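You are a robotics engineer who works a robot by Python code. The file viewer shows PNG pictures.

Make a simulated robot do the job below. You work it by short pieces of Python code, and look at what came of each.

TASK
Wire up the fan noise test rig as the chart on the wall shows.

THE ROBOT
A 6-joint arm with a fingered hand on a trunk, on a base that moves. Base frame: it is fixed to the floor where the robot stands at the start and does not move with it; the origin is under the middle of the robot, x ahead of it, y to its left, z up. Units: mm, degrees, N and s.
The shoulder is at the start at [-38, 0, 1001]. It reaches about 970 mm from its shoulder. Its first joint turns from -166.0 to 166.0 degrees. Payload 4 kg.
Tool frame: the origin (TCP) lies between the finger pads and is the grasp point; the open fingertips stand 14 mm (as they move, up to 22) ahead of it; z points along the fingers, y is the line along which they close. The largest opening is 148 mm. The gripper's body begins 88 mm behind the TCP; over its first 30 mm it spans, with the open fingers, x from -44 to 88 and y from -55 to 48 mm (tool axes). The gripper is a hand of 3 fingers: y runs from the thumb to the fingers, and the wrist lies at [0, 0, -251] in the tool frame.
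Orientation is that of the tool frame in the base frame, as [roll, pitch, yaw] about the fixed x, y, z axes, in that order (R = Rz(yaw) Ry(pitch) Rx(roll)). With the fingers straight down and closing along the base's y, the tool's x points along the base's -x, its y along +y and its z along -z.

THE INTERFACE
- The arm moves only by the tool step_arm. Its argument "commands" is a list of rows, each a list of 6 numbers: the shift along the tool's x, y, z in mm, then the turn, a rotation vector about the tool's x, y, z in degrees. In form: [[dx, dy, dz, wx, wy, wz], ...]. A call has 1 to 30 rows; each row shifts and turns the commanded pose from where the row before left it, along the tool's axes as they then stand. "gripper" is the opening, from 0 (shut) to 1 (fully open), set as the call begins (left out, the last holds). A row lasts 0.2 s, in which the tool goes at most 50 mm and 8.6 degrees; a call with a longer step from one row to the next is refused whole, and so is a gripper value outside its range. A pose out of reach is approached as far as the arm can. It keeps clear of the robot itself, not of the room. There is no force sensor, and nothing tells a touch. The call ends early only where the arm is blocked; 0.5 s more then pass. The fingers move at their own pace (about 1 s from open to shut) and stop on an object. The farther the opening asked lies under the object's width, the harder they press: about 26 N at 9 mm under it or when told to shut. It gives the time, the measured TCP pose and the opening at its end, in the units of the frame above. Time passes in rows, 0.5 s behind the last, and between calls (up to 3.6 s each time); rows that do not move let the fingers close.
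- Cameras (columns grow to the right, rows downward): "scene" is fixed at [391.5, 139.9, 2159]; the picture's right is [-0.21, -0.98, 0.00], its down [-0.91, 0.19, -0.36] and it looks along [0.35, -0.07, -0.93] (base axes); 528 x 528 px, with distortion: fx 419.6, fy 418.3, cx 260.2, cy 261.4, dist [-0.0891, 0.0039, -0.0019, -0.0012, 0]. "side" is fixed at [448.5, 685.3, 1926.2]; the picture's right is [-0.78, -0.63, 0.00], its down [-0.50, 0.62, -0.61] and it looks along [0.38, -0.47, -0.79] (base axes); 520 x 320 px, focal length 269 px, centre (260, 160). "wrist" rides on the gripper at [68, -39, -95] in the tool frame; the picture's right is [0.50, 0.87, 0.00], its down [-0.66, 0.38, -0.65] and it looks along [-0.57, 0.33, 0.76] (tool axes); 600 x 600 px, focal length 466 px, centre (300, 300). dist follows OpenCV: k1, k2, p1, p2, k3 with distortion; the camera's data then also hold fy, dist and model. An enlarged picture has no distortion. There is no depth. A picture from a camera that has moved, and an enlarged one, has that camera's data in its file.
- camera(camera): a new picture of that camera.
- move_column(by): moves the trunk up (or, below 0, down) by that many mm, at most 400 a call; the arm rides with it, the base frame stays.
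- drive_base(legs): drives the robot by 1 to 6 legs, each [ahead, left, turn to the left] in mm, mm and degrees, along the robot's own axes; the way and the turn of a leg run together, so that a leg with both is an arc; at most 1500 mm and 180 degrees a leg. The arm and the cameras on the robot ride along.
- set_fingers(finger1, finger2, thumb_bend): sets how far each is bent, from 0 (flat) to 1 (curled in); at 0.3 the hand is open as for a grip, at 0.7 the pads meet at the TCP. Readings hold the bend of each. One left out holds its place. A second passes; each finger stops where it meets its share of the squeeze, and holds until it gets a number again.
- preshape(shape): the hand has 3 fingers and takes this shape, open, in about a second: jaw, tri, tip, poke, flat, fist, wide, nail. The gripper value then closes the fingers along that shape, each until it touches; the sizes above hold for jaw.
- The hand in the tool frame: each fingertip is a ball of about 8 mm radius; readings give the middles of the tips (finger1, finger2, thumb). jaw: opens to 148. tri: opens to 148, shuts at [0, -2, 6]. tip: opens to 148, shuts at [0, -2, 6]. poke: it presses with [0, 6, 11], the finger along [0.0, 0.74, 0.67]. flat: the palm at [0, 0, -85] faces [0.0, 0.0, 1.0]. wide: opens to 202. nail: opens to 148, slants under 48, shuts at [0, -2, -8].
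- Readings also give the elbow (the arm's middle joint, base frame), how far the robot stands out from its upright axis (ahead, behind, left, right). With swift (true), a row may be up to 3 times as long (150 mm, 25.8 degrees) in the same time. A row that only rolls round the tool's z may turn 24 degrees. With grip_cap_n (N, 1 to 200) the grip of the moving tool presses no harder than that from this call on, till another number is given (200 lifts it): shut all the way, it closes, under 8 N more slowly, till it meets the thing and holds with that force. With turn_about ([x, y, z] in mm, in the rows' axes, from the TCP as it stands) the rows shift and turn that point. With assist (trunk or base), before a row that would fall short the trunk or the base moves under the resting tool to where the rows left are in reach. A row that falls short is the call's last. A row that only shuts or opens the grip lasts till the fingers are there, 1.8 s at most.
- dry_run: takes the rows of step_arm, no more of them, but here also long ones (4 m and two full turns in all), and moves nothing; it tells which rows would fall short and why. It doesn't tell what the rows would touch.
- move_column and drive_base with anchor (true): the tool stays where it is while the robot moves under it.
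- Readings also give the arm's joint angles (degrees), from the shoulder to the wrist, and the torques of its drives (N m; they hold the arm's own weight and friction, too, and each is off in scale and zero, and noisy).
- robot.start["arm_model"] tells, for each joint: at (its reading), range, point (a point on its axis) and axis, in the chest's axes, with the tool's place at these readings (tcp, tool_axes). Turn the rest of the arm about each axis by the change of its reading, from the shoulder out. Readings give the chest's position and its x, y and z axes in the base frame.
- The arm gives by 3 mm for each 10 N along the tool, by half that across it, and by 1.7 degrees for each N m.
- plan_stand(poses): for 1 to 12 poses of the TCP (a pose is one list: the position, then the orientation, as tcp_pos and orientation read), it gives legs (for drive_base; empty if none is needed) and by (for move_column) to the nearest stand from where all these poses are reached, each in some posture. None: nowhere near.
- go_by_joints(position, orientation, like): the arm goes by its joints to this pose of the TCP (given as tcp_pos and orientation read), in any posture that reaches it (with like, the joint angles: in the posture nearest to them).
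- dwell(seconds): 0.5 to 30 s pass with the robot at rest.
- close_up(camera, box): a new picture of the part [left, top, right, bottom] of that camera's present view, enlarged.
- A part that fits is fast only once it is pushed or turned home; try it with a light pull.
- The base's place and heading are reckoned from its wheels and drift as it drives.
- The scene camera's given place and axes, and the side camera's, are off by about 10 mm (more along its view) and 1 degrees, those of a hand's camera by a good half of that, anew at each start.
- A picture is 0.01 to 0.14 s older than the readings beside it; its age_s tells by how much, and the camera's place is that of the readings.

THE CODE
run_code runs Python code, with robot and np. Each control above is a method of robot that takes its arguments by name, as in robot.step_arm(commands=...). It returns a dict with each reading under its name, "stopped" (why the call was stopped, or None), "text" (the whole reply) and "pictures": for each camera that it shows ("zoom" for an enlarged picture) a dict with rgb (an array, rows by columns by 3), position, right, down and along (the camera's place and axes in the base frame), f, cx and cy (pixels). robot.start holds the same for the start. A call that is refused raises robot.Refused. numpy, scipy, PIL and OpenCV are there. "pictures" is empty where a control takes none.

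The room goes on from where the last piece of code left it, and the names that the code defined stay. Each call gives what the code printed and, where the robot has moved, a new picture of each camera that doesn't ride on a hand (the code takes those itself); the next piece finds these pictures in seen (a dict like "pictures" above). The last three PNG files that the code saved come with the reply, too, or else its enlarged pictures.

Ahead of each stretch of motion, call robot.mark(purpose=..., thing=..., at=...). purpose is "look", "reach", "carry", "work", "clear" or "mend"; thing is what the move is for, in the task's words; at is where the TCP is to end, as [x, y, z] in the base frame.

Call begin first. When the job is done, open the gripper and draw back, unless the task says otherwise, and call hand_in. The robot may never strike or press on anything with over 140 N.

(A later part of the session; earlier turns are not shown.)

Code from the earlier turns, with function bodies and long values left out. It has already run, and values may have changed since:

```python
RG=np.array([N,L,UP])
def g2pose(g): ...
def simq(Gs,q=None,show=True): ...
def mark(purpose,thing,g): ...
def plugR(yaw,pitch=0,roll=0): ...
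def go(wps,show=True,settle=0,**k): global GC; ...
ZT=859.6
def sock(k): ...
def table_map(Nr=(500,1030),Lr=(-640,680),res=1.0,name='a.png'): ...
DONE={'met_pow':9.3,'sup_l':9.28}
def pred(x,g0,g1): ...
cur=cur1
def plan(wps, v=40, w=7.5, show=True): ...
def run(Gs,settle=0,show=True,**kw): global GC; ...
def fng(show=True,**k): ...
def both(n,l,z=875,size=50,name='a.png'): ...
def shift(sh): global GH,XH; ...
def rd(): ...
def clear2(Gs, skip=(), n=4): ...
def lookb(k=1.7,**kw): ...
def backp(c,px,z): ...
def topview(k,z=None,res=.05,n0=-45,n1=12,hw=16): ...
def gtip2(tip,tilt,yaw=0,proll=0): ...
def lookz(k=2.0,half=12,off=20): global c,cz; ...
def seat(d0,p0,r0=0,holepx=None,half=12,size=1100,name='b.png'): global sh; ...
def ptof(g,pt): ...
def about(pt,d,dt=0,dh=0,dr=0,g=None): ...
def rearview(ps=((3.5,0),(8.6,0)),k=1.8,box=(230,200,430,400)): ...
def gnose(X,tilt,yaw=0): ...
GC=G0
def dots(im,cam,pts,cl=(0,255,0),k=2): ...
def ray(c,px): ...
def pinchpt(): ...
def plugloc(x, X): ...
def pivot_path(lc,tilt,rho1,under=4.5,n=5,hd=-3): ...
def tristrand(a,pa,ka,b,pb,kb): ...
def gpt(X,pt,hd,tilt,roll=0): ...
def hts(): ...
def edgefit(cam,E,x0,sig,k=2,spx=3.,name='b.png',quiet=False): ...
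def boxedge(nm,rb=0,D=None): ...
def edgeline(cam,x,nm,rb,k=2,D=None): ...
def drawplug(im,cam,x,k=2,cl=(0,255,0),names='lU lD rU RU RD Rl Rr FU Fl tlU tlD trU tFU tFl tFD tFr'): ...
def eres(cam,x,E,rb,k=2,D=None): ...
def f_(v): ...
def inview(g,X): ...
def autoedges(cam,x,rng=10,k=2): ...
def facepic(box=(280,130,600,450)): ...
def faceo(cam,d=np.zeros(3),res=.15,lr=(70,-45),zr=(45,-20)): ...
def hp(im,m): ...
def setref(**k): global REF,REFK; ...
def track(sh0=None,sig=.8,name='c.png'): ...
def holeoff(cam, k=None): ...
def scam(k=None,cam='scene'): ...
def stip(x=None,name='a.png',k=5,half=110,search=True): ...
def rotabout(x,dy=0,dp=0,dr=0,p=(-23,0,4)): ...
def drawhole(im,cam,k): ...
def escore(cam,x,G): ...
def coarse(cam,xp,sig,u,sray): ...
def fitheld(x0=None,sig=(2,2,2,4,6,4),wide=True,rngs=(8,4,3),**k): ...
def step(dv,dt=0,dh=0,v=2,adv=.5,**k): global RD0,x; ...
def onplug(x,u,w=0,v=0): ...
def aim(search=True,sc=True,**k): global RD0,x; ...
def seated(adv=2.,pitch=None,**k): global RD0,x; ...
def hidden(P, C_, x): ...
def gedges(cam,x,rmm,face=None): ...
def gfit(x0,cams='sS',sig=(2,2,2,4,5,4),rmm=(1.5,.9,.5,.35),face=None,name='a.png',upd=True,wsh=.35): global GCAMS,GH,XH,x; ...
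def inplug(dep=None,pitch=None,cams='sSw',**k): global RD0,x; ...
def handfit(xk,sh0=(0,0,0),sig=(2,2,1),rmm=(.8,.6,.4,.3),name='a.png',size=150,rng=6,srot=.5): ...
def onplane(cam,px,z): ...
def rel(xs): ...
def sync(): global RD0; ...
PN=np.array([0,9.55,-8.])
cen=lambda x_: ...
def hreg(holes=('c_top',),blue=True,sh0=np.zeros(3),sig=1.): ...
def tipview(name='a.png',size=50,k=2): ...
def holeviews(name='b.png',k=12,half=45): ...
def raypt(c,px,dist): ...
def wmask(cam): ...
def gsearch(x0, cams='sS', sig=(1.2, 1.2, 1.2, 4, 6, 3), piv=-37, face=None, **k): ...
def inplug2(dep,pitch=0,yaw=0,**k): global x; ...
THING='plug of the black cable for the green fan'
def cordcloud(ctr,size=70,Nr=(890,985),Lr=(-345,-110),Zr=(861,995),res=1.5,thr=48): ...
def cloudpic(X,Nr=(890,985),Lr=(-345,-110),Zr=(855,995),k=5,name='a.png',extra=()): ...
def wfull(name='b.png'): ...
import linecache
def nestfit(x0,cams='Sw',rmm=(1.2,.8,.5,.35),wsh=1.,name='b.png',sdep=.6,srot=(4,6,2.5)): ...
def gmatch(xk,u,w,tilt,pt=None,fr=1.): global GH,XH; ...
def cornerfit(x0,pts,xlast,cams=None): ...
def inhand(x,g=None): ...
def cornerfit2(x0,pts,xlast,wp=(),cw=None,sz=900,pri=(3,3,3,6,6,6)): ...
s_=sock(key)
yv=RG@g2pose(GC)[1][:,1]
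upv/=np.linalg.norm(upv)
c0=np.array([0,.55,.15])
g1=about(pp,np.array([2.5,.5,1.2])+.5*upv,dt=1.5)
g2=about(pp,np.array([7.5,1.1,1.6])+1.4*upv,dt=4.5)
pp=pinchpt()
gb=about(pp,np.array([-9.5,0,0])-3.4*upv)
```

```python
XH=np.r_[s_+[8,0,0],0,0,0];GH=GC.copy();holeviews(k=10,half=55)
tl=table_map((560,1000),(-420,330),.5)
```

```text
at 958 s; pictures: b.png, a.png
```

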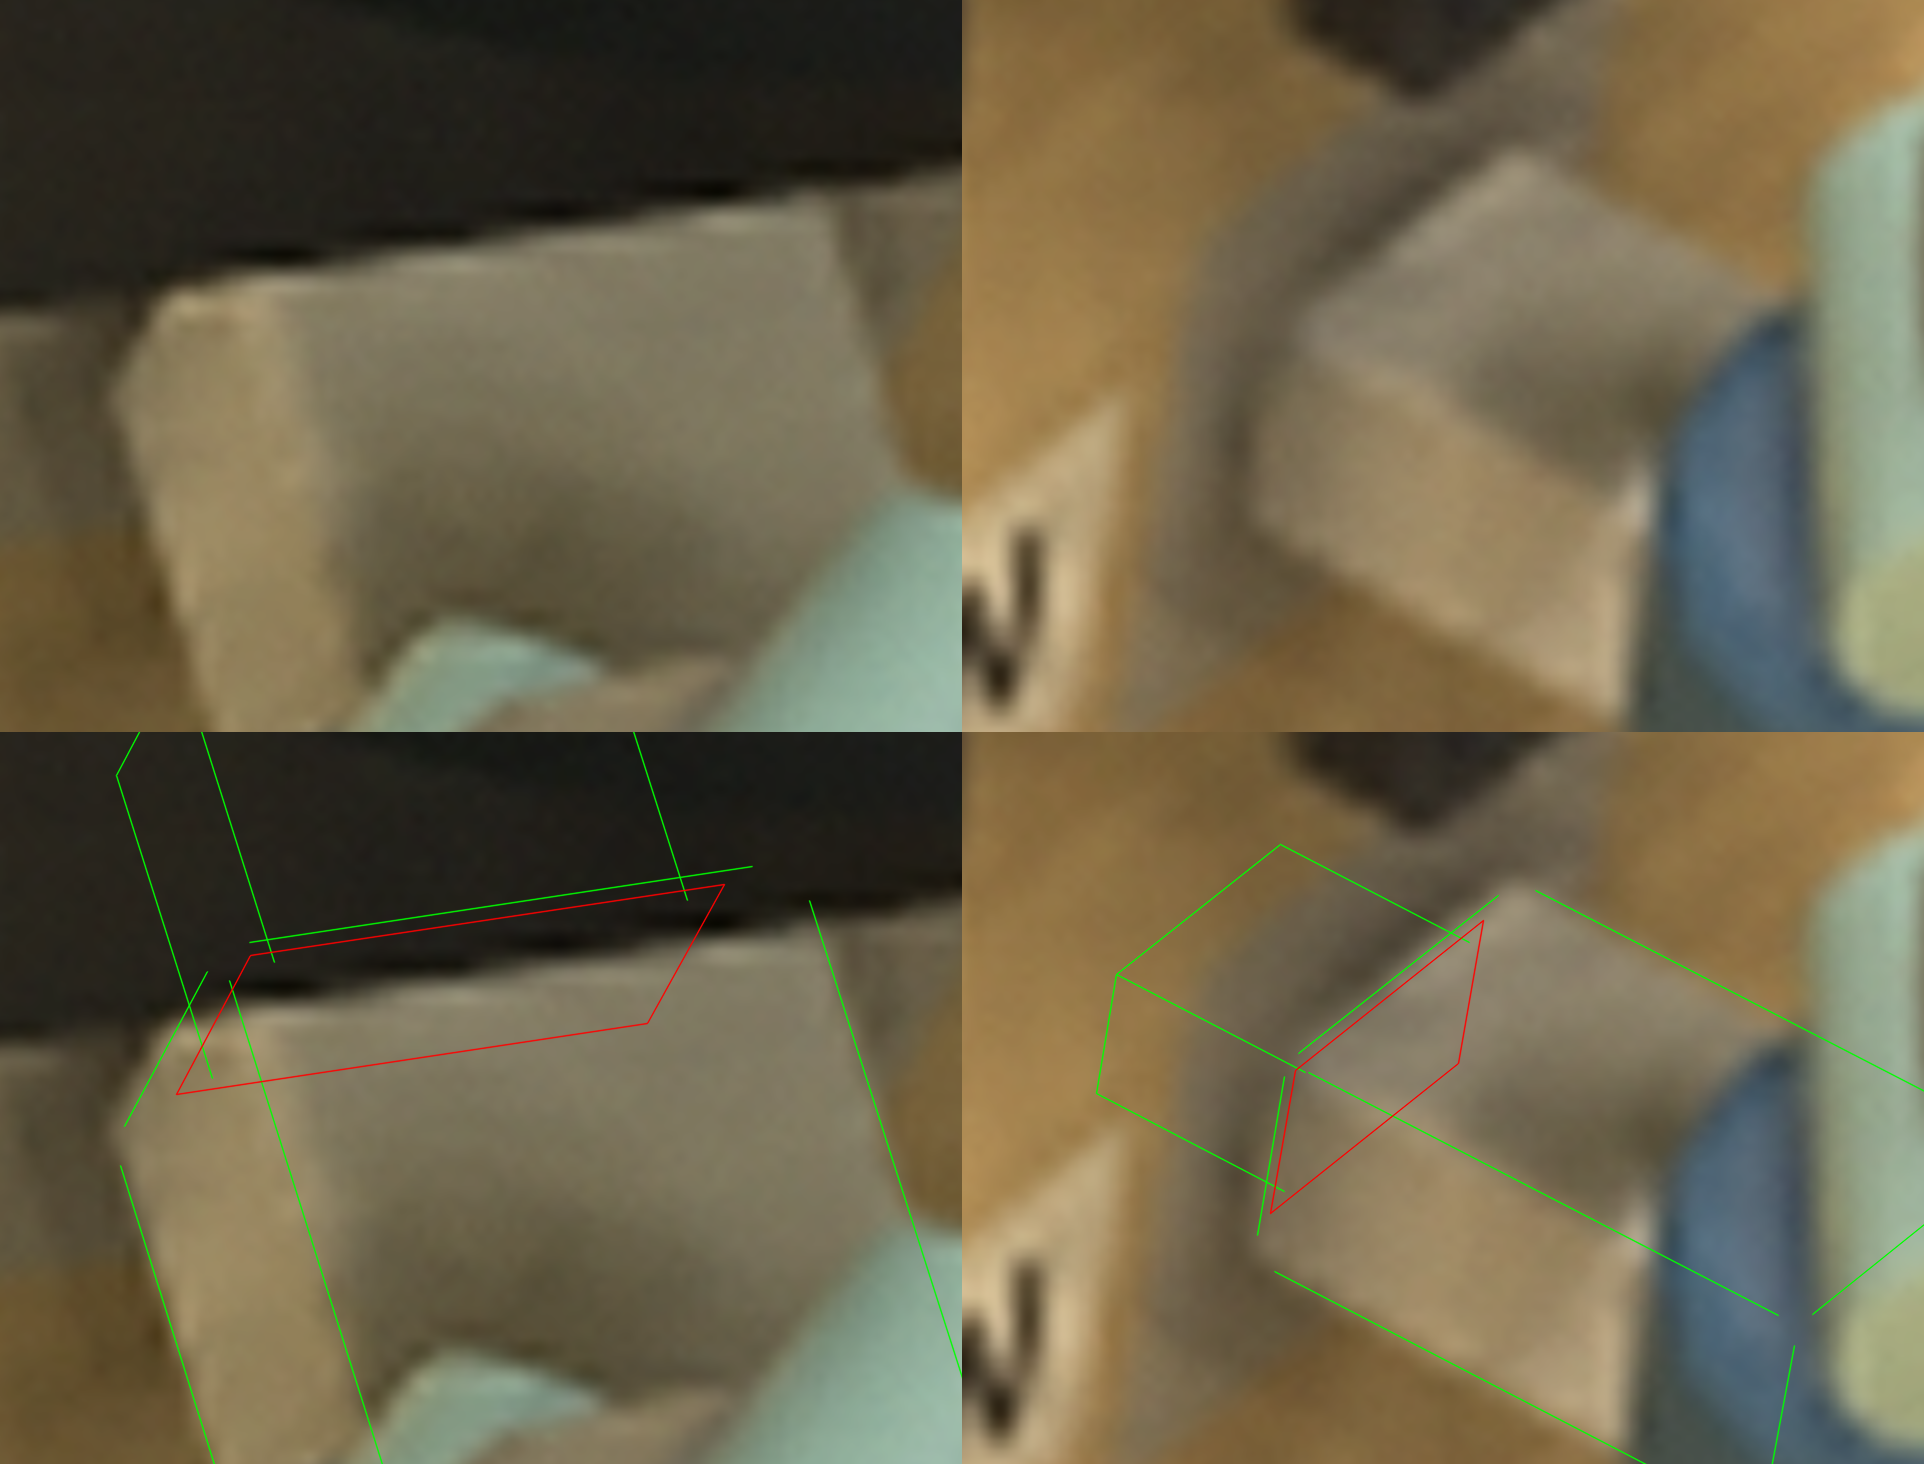

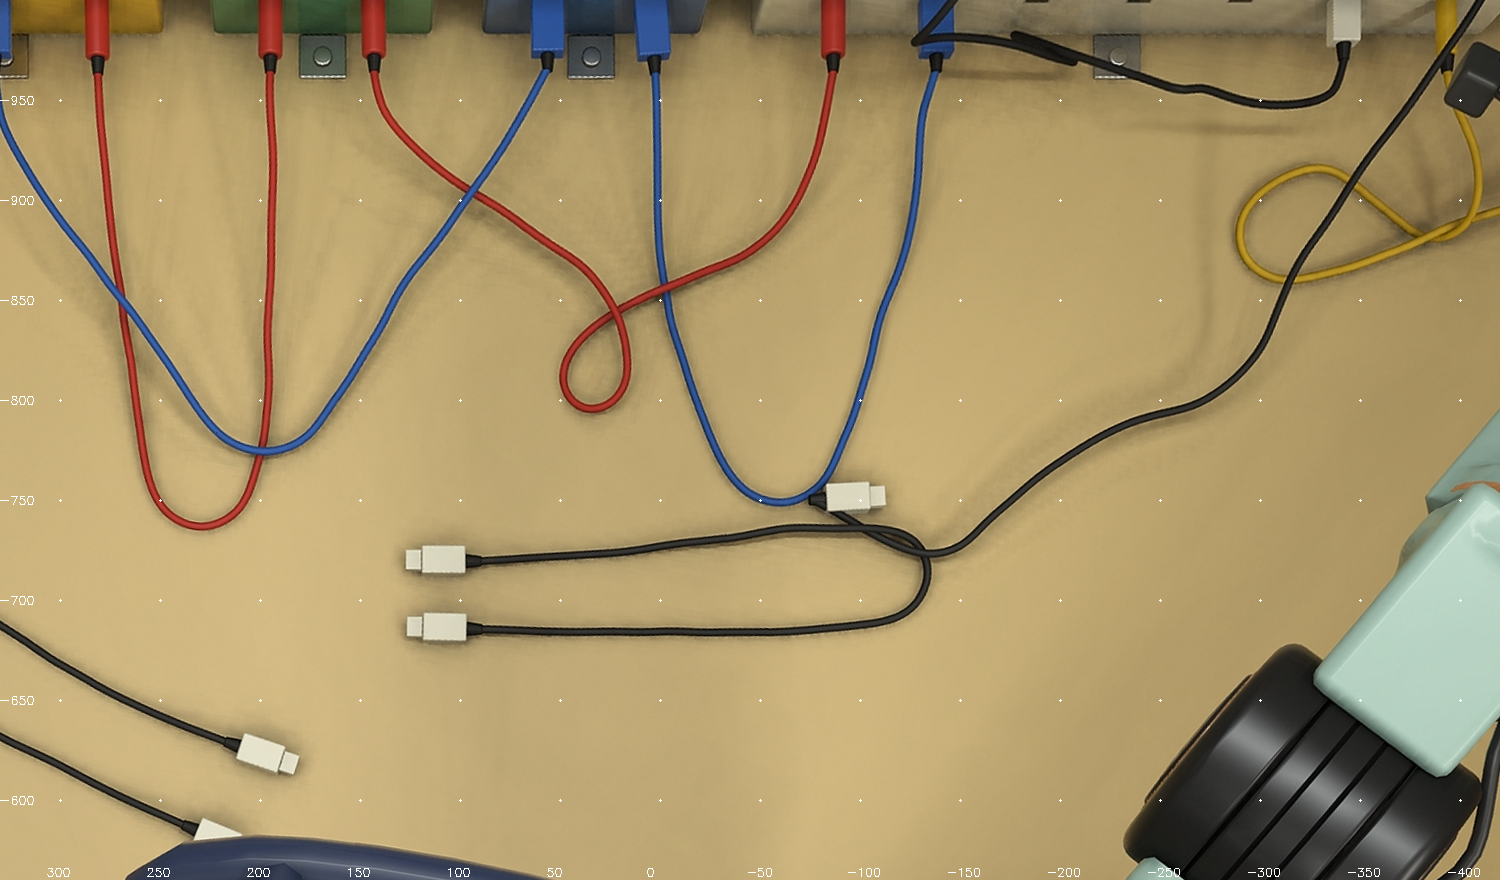

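```python
DONE['f_green']='K4'
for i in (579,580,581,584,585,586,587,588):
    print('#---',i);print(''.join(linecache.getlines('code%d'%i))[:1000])
xk=gsearch(np.r_[720,127,ZT+4.5,90,0,0],sig=(1.5,1.5,.5,3,1,1),name='b.png',upd=False);print(xk)
both(945,-185,905,45,'c.png')
```

```text
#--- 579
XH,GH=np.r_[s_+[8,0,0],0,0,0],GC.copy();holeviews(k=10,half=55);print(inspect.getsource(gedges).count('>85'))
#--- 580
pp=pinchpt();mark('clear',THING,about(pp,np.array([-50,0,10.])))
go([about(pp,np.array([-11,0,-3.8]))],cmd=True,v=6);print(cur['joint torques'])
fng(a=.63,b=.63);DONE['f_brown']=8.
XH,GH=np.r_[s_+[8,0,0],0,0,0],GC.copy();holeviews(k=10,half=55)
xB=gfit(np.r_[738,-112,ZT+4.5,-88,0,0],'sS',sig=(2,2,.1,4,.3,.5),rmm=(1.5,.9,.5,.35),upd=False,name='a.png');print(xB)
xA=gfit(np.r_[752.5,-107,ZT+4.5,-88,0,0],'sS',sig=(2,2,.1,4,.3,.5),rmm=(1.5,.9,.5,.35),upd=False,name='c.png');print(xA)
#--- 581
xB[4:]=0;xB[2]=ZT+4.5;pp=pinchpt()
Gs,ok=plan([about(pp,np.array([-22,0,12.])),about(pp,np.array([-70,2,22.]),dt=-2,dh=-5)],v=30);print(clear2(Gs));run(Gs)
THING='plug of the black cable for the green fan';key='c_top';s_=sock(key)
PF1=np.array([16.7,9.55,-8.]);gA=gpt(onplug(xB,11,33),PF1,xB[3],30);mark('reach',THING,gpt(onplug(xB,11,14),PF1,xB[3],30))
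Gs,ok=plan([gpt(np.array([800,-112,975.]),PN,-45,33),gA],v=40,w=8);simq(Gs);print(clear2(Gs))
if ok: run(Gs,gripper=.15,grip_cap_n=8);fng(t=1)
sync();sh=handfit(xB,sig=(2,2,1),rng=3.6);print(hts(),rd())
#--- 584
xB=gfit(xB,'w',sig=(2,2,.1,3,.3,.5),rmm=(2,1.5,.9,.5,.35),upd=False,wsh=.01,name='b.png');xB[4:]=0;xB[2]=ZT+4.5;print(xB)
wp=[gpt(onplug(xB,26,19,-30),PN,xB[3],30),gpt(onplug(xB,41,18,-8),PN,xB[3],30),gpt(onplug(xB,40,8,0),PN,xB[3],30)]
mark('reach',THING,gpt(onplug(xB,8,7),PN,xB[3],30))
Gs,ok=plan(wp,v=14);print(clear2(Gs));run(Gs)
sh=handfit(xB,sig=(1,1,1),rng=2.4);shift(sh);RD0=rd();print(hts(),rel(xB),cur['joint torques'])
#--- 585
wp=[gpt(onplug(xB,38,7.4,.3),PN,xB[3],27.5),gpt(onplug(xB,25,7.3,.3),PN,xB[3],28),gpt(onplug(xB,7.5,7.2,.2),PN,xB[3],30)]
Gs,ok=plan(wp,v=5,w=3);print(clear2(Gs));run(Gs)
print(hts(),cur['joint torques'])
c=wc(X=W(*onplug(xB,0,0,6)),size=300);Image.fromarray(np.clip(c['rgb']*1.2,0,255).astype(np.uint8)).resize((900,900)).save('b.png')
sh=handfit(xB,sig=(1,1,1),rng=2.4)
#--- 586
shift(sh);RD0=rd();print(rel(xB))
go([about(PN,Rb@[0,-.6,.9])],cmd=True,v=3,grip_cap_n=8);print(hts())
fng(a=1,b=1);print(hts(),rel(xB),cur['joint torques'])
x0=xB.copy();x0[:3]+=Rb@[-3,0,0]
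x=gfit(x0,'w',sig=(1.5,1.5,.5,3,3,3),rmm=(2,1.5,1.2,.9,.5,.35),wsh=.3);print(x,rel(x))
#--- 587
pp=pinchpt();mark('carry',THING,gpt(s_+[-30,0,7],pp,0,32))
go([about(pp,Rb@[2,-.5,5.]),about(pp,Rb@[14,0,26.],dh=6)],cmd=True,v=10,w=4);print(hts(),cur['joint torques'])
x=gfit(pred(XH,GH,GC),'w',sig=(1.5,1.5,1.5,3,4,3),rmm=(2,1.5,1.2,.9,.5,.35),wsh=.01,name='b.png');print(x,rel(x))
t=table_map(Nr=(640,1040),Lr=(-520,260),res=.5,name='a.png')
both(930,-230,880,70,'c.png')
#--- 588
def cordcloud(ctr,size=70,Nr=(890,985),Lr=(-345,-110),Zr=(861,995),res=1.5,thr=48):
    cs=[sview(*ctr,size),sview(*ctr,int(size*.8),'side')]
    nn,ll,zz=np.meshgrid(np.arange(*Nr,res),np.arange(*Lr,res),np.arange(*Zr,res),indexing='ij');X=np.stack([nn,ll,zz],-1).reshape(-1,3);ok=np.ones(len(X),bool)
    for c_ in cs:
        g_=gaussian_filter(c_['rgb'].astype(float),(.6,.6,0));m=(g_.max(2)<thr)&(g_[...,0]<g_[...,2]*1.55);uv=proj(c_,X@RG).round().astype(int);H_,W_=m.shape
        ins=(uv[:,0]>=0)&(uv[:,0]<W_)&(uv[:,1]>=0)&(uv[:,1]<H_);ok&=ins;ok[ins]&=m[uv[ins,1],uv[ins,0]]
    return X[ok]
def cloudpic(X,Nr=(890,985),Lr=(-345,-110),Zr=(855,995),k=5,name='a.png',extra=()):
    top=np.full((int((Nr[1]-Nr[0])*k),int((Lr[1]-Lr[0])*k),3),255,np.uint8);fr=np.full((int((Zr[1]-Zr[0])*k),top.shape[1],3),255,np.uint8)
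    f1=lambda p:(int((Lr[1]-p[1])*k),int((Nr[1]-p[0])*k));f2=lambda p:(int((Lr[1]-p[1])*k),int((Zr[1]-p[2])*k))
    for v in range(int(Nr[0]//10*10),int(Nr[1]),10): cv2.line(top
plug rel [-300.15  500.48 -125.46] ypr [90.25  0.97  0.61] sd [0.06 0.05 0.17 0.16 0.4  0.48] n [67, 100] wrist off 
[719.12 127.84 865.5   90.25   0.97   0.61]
at 958 s; pictures: b.png, c.png
```

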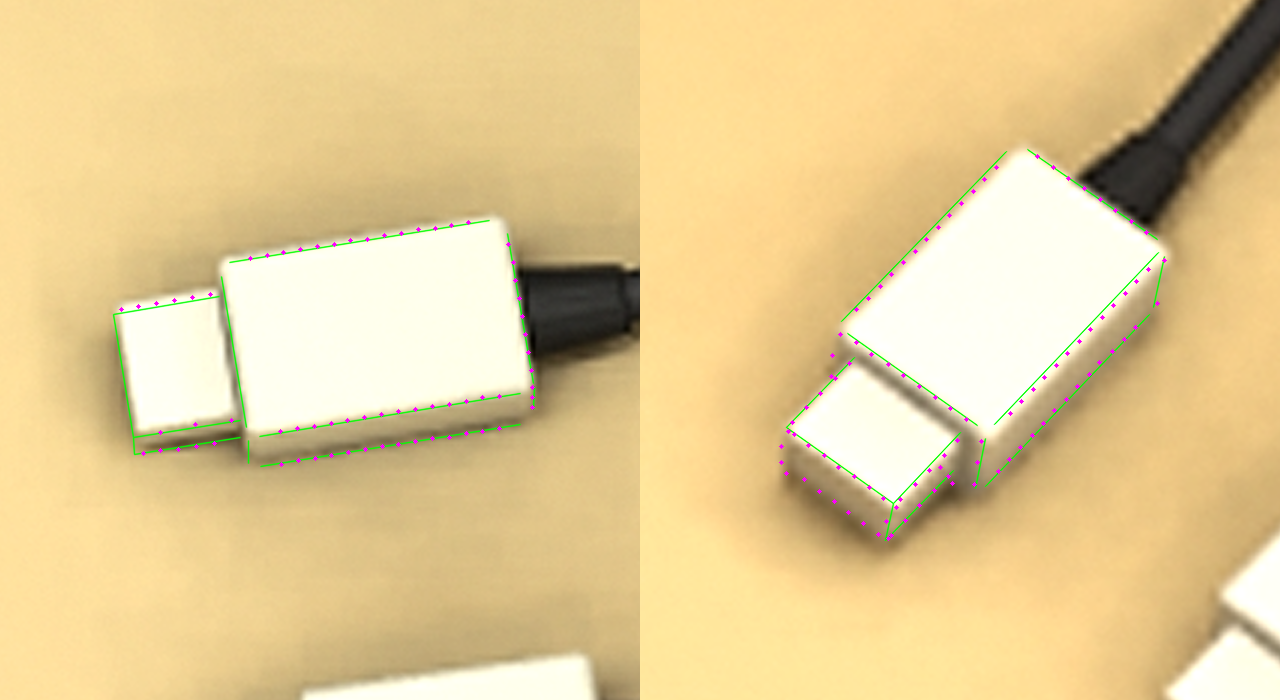

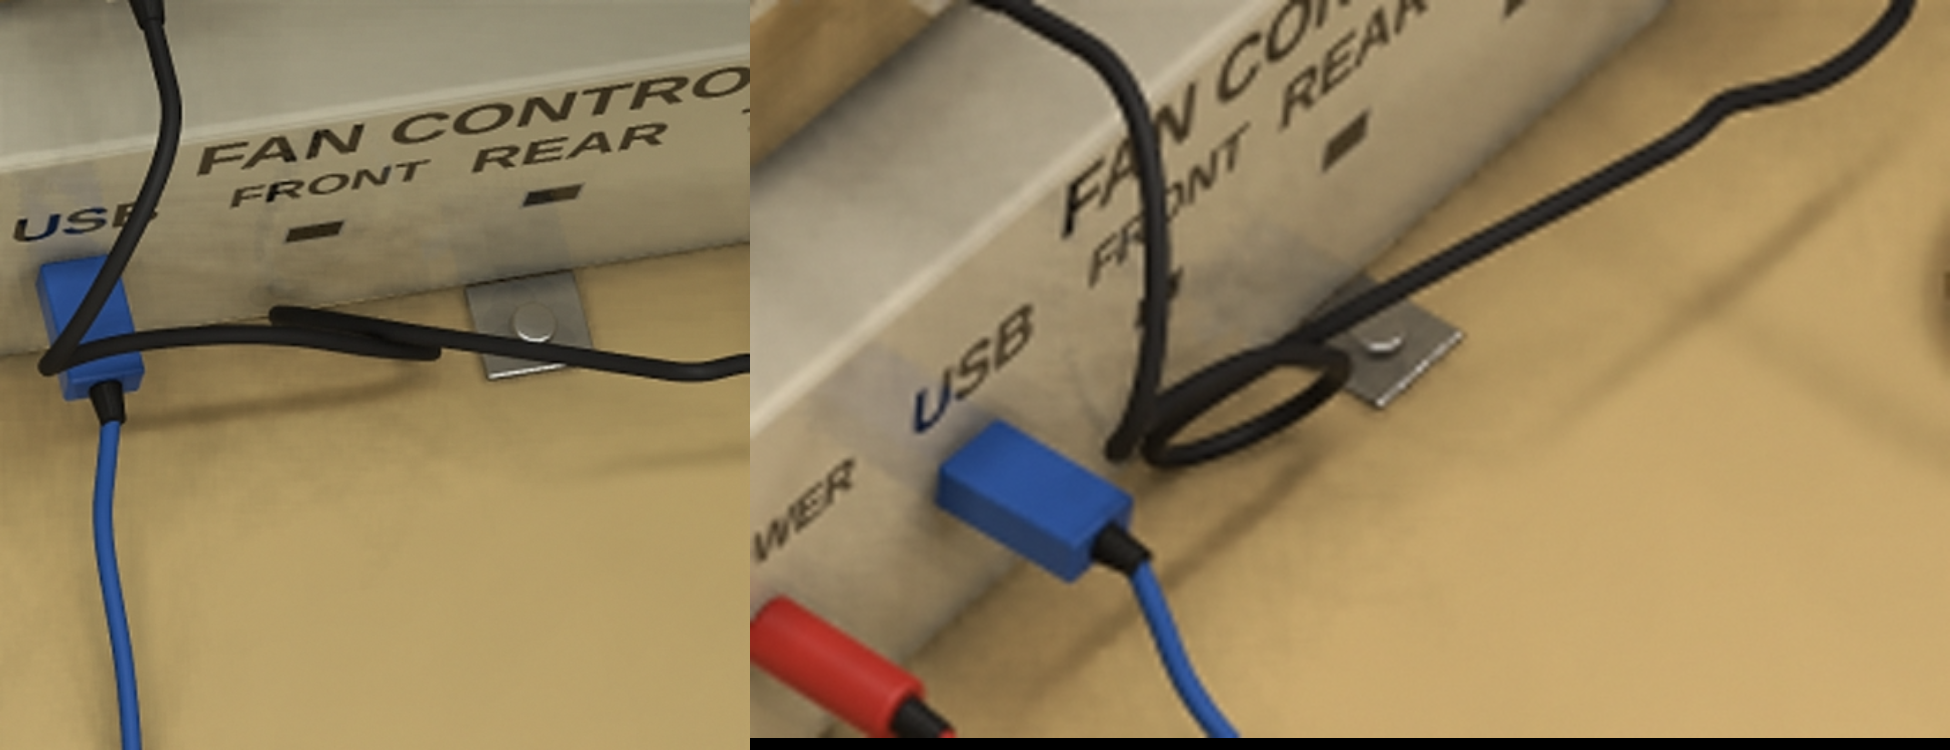

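```python
xk=gfit(np.r_[xk[:2],ZT+4.5,xk[3],0,0],'s',sig=(2,2,.05,4,.1,.1),rmm=(1.2,.9,.5,.35),upd=False,name='a.png');xk[4:]=0;xk[2]=ZT+4.5;print(xk)
pp=pinchpt();fng(a=.63,b=.63)
wp=[about(pp,np.array([-22,0,12.]),dr=-4),about(pp,np.array([-70,2,26.]),dt=-2,dh=3,dr=-14)]
Gs,ok=plan(wp,v=30,w=6);print(clear2(Gs));run(Gs)
X=cordcloud((945,-220,915));cloudpic(X,name='c.png')
THING='plug of the black cable for CONTROLLER FRONT';key='c_rear';s_=sock(key)
gA=gpt(onplug(xk,4,36),PN,xk[3],30)
Gs,ok=plan([gpt(np.array([830,-150,1020.]),PN,35,35),gpt(np.array([735,60,945.]),PN,80,30),gA],v=45,w=8);simq(Gs);print(clear2(Gs),len(Gs))
```

```text
plug rel [-299.27  500.38 -126.87] ypr [88.83  0.    0.04] sd [0.05 0.04 0.06 0.17 0.1  0.11] n [71] wrist off 
[720.   127.75 864.1   88.83   0.     0.  ]
t 958.6 bend [0.63, 0.63, 1.0] [[17.9, 11.0, 5.9], [-17.5, 11.0, 6.2], [-0.2, 28.1, -38.7]] w 37.0
3 rows 1 0 every row is in reach []
[(23.9, 'fans', 'f1tipdip'), (24.2, 'f_green', 'f2tip'), (28.2, 'f_green', 'f1tip'), (29.4, 'fans', 'f2dip')]
t 959.7 g [ 907.81 -374.2  1030.41    3.57   40.9     5.3 ] err [-1.72 -2.06 -1.2   0.24 -0.1  -0.25] q [ 42.9  18.8  70.1  46.7  60.  -58.2] tips [[18.3, 10.3, 6.1], [-18.0, 10.1, 7.1]]
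15 rows 1 0 every row is in reach []
n 15 end q [  -5.   -1.  113.   35.   57. -104.] min [  -5.   -6.   73.   35.   57. -104.] max [ 42.  16. 113.  46.  64. -60.] step [5. 4. 6. 1. 3. 4.] err 0.0
[(19.0, 'table', 'f2tip'), (20.0, 'table', 'f1tip'), (37.6, 'table', 'thpip'), (70.6, 'fans', 'f2tip')] 15
at 960 s; pictures: scene, side, a.png, c.png
```

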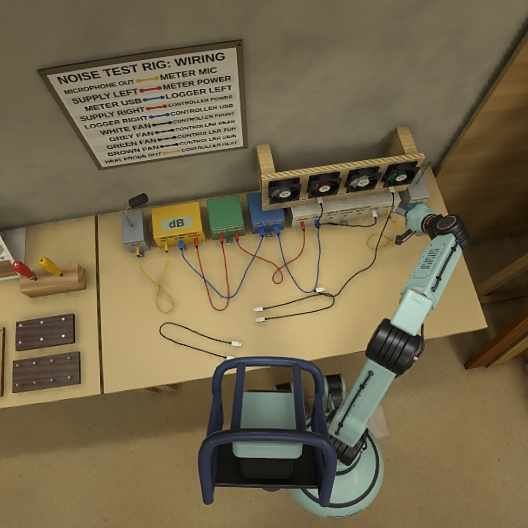

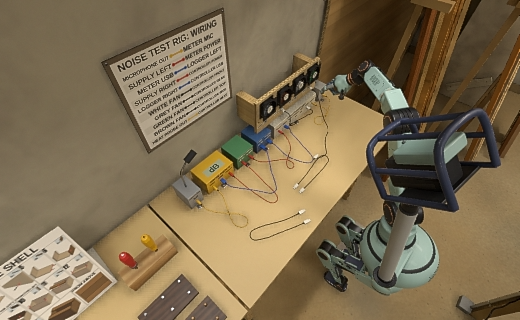

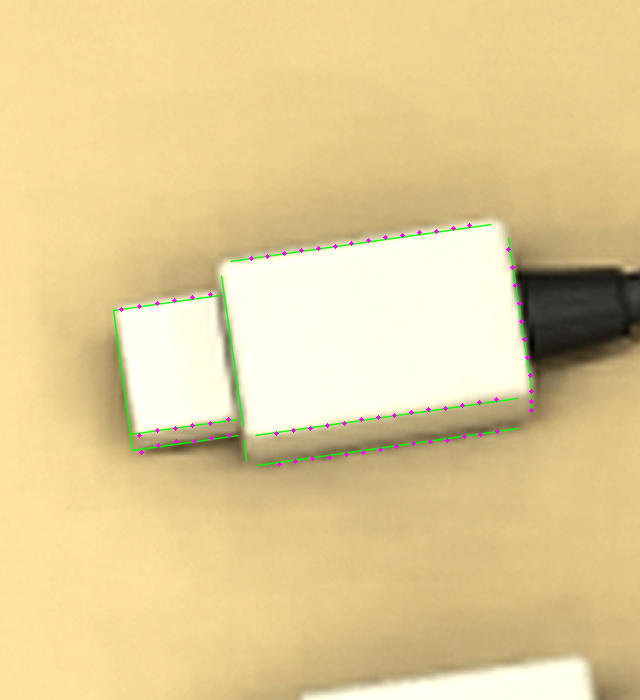

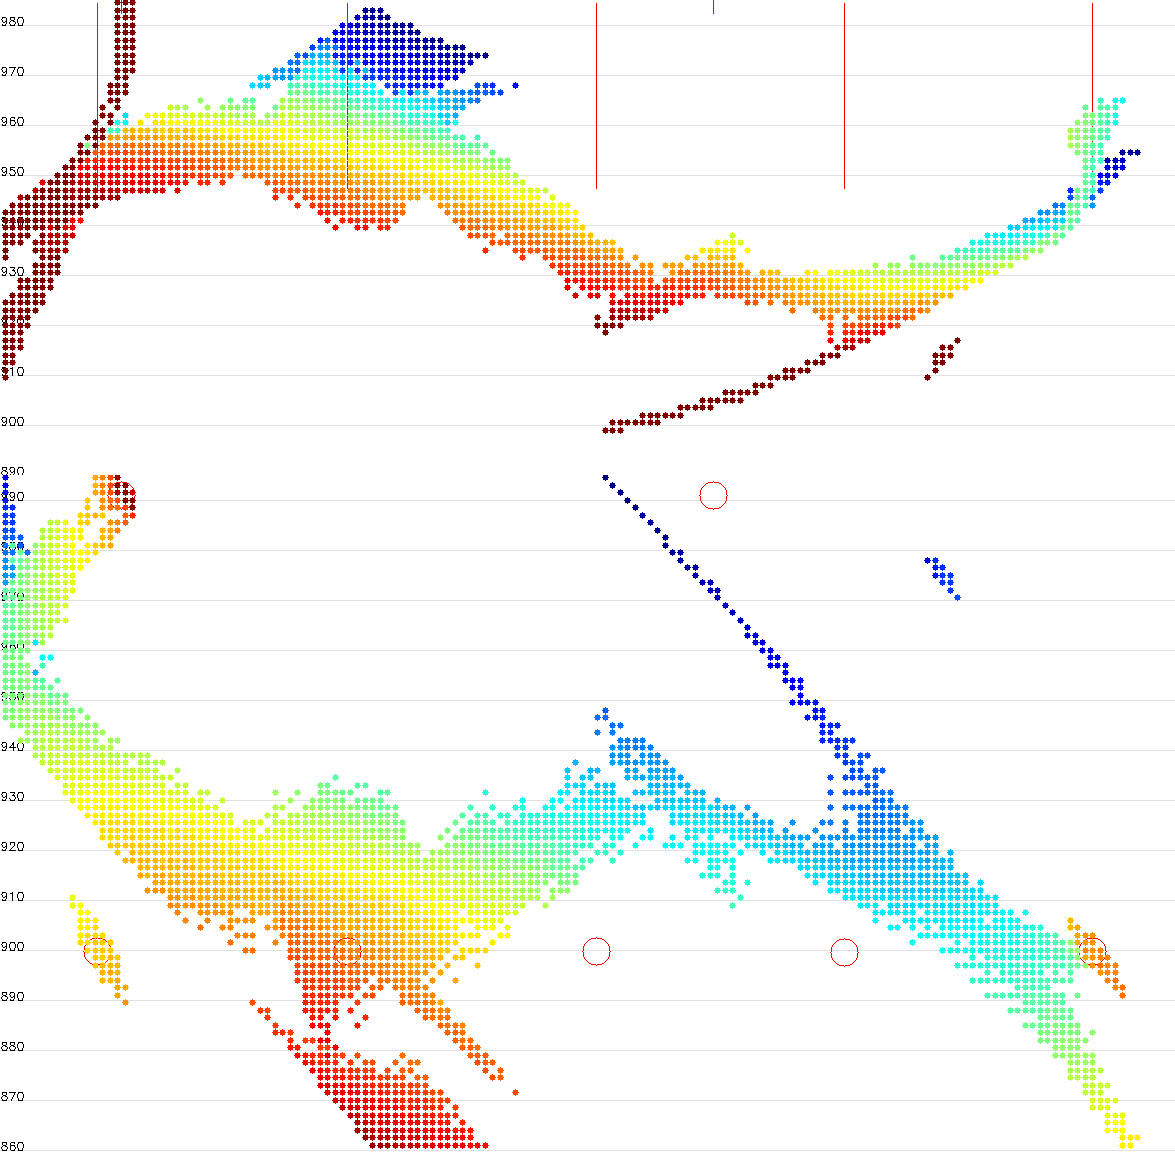

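```python
mark('reach',THING,gpt(onplug(xk,7.5,7),PN,xk[3],30));RD0=rd()
run(Gs,gripper=.15,grip_cap_n=8);fng(t=1)
sync();sh=handfit(xk,sig=(2,2,1),rng=3.6);print(hts(),rd())
```

```text
t 963.1 g [716.27  97.29 898.49  88.87  30.2    0.1 ] err [-3.17 -2.69 -0.59  0.04  0.2   0.1 ] q [  -4.4   -1.4  114.    35.5   56.9 -105.2] tips [[15.9, 9.1, -7.1], [-15.6, 8.6, -8.1]]
t 964.4 bend [0.7, 0.7, 0.9] [[15.9, 9.1, -7.1], [-16.1, 10.5, -7.9], [-0.1, 3.0, -17.5]] w 4.6
hand shift [ 3.39 -1.4  -1.24] rot [ 0.69 -0.65 -0.22] ray [ 0.47  0.65 -0.59] n 79
[39.14 40.48 45.03] [-1.62 -0.06 -1.4 ]
at 964 s; pictures: scene, side, a.png
```

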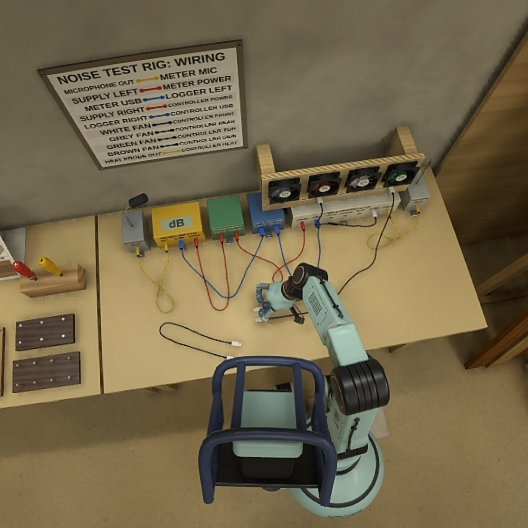

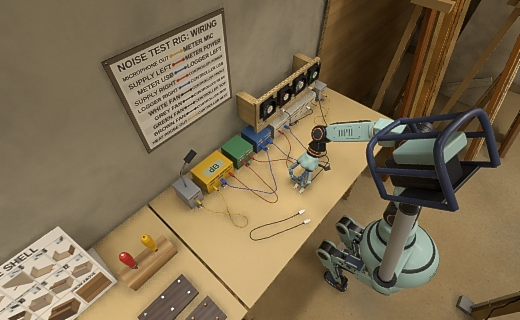

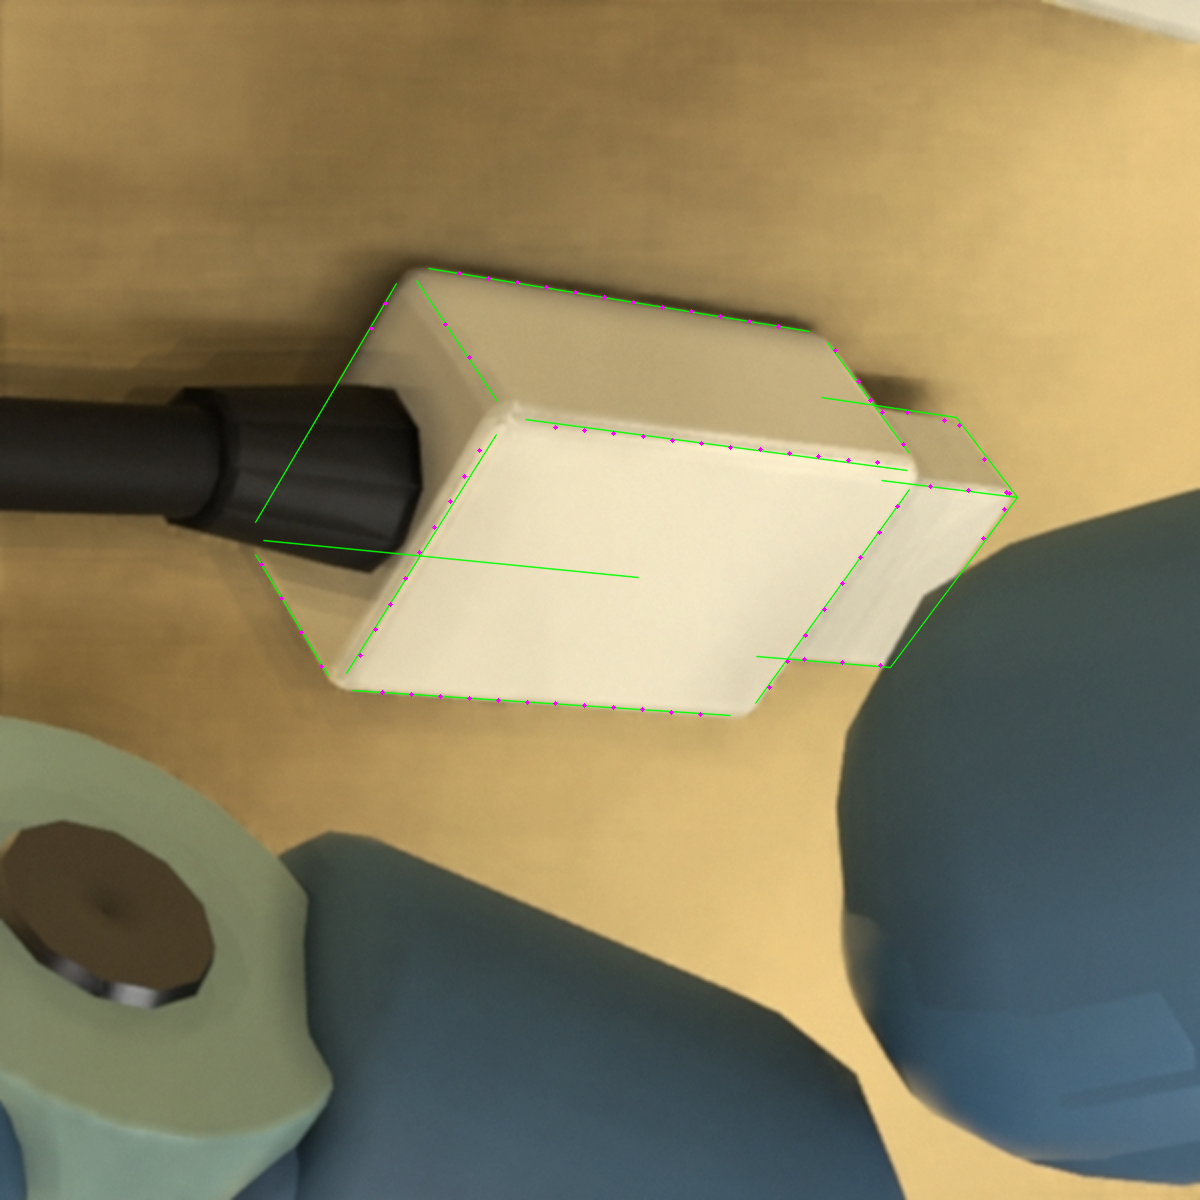

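```python
shift(sh);RD0=rd();xk[3]+=.6
Gs,ok=plan([gpt(onplug(xk,6.5,17),PN,xk[3],30),gpt(onplug(xk,7.5,7.4),PN,xk[3],30)],v=12);run(Gs,settle=1)
sh=handfit(xk,sig=(1,1,1),rng=2.4);print(hts(),cur['joint torques'],cur['bend'],plugloc(xk,ptof(GC,PN)+sh)+[30,0,0])
```

```text
3 rows 1 0 every row is in reach []
t 965.7 g [714.75 102.7  871.99  89.37  30.3    0.1 ] err [-5.01 -0.78  1.52 -0.06  0.3   0.1 ] q [  -5.1    0.8  116.2   37.2   53.2 -108.2] tips [[15.9, 9.1, -7.1], [-16.1, 10.5, -7.9]]
hand shift [ 0.13 -0.83  0.3 ] rot [ 0.48 -0.38 -0.01] ray [ 0.53  0.72 -0.46] n 34
[12.45 13.79 47.61] [0.85, -14.22, 0.43, -6.15, 0.47, 0.08, 0.1] [0.7, 0.7, 0.99] [ 6.67 -0.13  7.7 ]
at 966 s; pictures: scene, side, a.png
```

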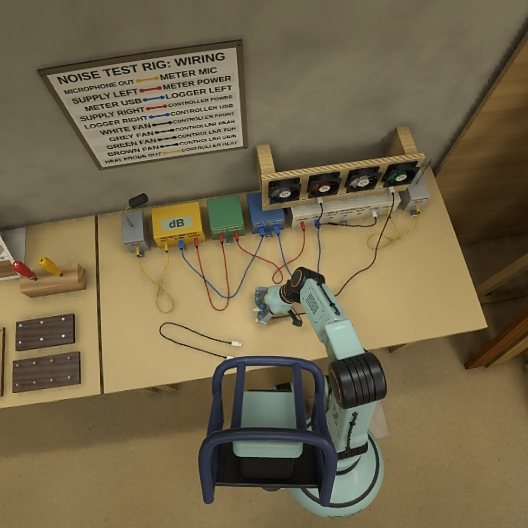

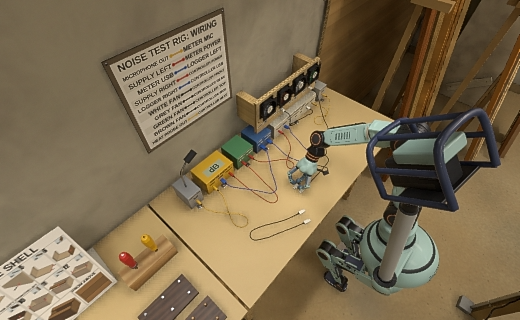

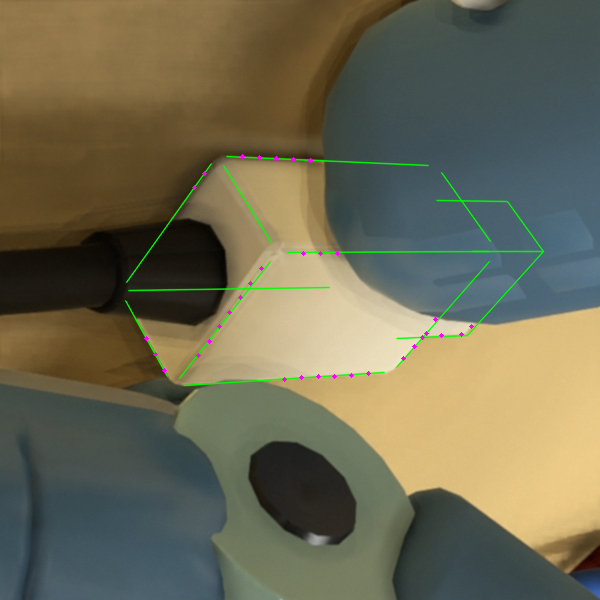

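```python
shift(sh);RD0=rd();Rb=RG@plugR(xk[3],0,0)
run([about(PN,Rb@[.8,0,-1.1])],grip_cap_n=8);print(hts(),cur['joint torques'])
fng(a=1,b=1);print(hts(),rel(xk))
x0=xk.copy();x0[:3]+=Rb@[-2,0,0]
x=gfit(x0,'w',sig=(1.5,1.5,.5,3,3,3),rmm=(2,1.5,1.2,.9,.5,.35),wsh=.3);print(x,rel(x))
```

```text
t 966.4 g [714.55 102.79 870.49  89.27  30.3    0.1 ] err [-5.34 -0.66  0.81 -0.16  0.3   0.1 ] q [  -5.2    0.9  116.2   37.2   53.1 -108.1] tips [[15.9, 9.1, -7.1], [-16.1, 10.5, -7.9]]
[10.95 12.29 49.17] [1.42, -12.7, 0.55, -5.84, 0.43, 0.15, 0.03]
t 967.7 bend [0.71, 0.72, 1.0] [[13.6, 6.8, -7.5], [-12.6, 5.7, -10.5], [0.4, 25.4, -43.3]] w 27.4
[10.23 12.22 50.5 ] [[5.3, 13.5, 4.8], [2.9, -12.7, 6.8]]
plug rel [-265.2   354.86  -35.69] ypr [91.98  1.3  -0.19] sd [0.54 0.44 0.46 0.69 0.53 0.72] n [37] wrist off [-0.01 -0.   -0.14]
[719.16 125.65 863.95  91.98   1.3   -0.19] [[8.2, 13.6, 5.5], [4.6, -12.5, 7.5]]
at 968 s; pictures: scene, side, a.png
```

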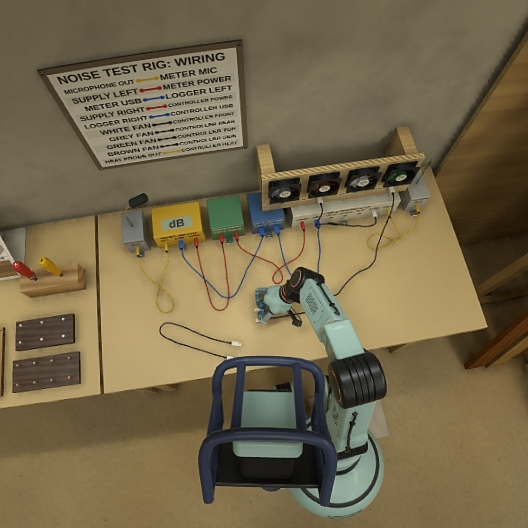

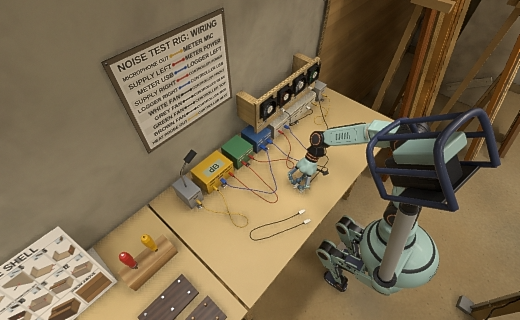

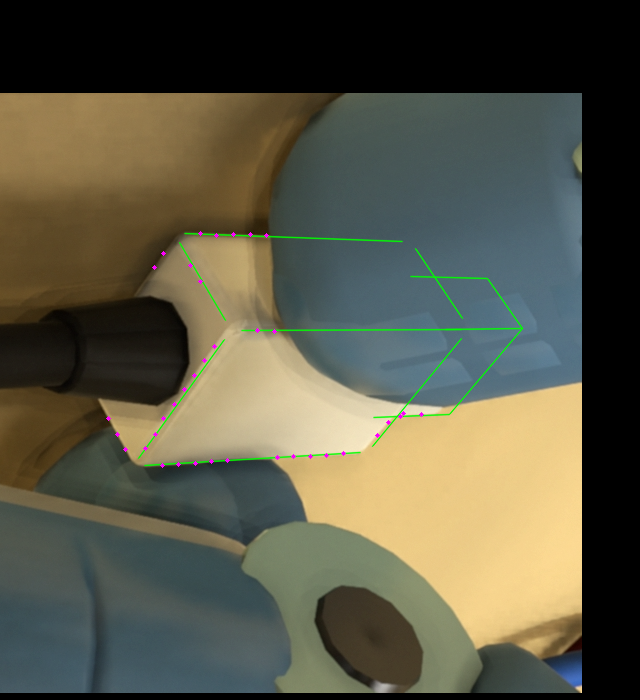

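```python
pp=pinchpt();mark('carry',THING,gpt(s_+[-25,0,7],pp,0,32))
go([about(pp,Rb@[0,0,5.]),about(pp,Rb@[-6,-3,28.],dh=-4)],cmd=True,v=10,w=4);print(hts(),cur['joint torques'])
x=gfit(pred(XH,GH,GC),'w',sig=(1.5,1.5,1.5,3,4,3),rmm=(2,1.5,1.2,.9,.5,.35),wsh=.01,name='b.png');print(x,rel(x))
wp=[gpt(np.array([785,55,930.]),pp,58,31),gpt(np.array([858,-70,952.]),pp,22,32),gpt(np.array([912,-195,962.]),pp,2,32),gtip2(np.array([964,s_[1],945.]),32,0,0),gtip2(s_+[-9,0,3],32,0,0)]
Gs,ok=plan(wp,v=22,w=6);simq(Gs);print(clear2(Gs),len(Gs))
```

```text
t 968.8 g [718.08  97.87 898.29  85.57  30.2    0.1 ] err [-4.86  0.49  0.61  0.14  0.2   0.1 ] q [  -4.6   -2.2  115.1   36.1   54.9 -102.8] tips [[15.2, 7.3, -8.3], [-12.6, 5.7, -10.5]]
[38.87 39.92 79.61] [0.46, -13.45, 0.41, -6.02, 0.58, 0.01, 0.1]
plug rel [-260.49  348.55   -8.21] ypr [86.91  0.37  0.24] sd [0.3  0.26 0.23 0.38 0.29 0.52] n [38] wrist off [-0. -0. -0.]
[723.86 119.35 891.43  86.91   0.37   0.24] [[8.1, 15.0, 6.5], [4.9, -12.8, 7.7]]
24 rows 1 0 every row is in reach []
n 24 end q [ 20.  17.  86.  23.  36. -32.] min [  -4.   -4.   84.   21.   36. -100.] max [ 20.  17. 114.  37.  54. -30.] step [2. 3. 3. 1. 2. 5.] err 0.0
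[(15.8, 'device', 'f1dip'), (18.7, 'device', 'f2dip'), (20.4, 'device', 'thtip'), (33.5, 'table', 'f1tip')] 24
at 969 s; pictures: scene, side, b.png
```

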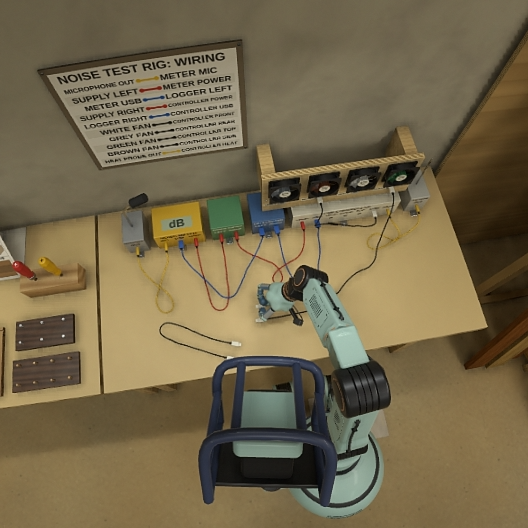

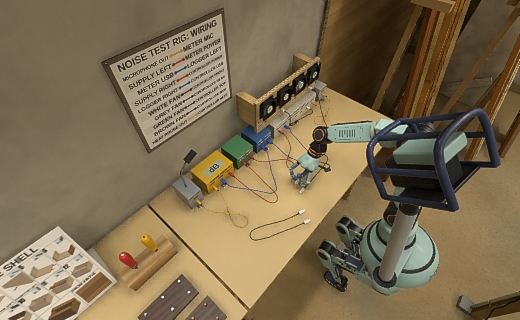

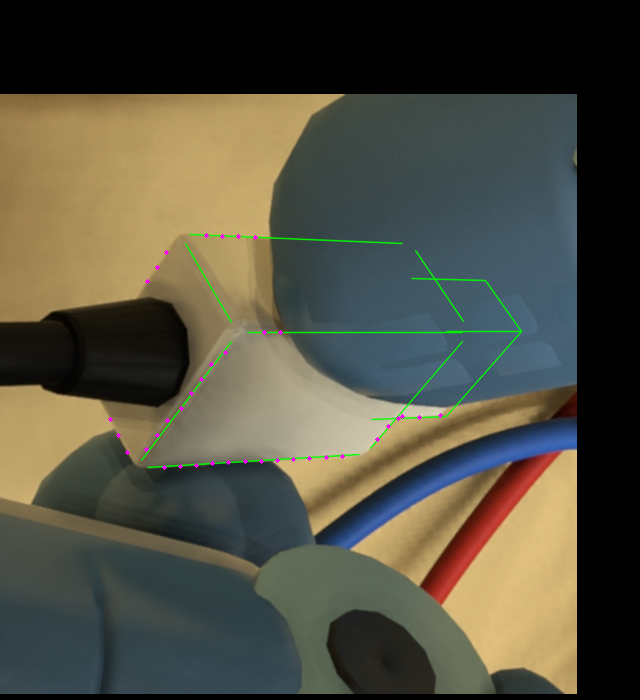

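```python
wp=[gpt(np.array([785,55,930.]),pp,58,31),gpt(np.array([858,-70,952.]),pp,22,32),gpt(np.array([915,-195,966.]),pp,2,32),gtip2(np.array([973,s_[1]-1,950.]),32,0,0),gtip2(s_+[-7,-1,3],31,0,0)]
Gs,ok=plan(wp,v=22,w=6);print(clear2(Gs),len(Gs));run(Gs,settle=1)
x=gfit(pred(XH,GH,GC),'w',sig=(1.5,1.5,1.5,3,4,3),rmm=(2,1.5,1.2,.9,.5,.35),wsh=.01,name='a.png');print(rel(x),cur['joint torques'])
wfull('b.png');holeviews('c.png')
```

```text
24 rows 1 0 every row is in reach []
[(13.6, 'device', 'f1dip'), (16.5, 'device', 'f2dip'), (17.8, 'device', 'thtip'), (33.6, 'table', 'f1tip')] 24
t 974.0 g [ 950.94 -232.2   907.82   -1.43   31.     -0.3 ] err [-4.32 -1.76 -0.69  0.05  0.   -0.09] q [ 19.8  17.   85.5  21.6  36.8 -31.1] tips [[15.2, 7.3, -8.3], [-12.6, 5.7, -10.5]]
plug rel [-7.42 -1.19  3.72] ypr [-1.87  3.05 -0.41] sd [0.31 0.32 0.26 0.39 0.33 0.67] n [32] wrist off [-0.  0.  0.]
[[8.2, 14.4, 6.5], [6.0, -13.4, 7.6]] [3.04, -19.1, 0.46, -7.11, 0.31, -0.56, 0.13]
at 974 s; pictures: scene, side, a.png, b.png, c.png
```

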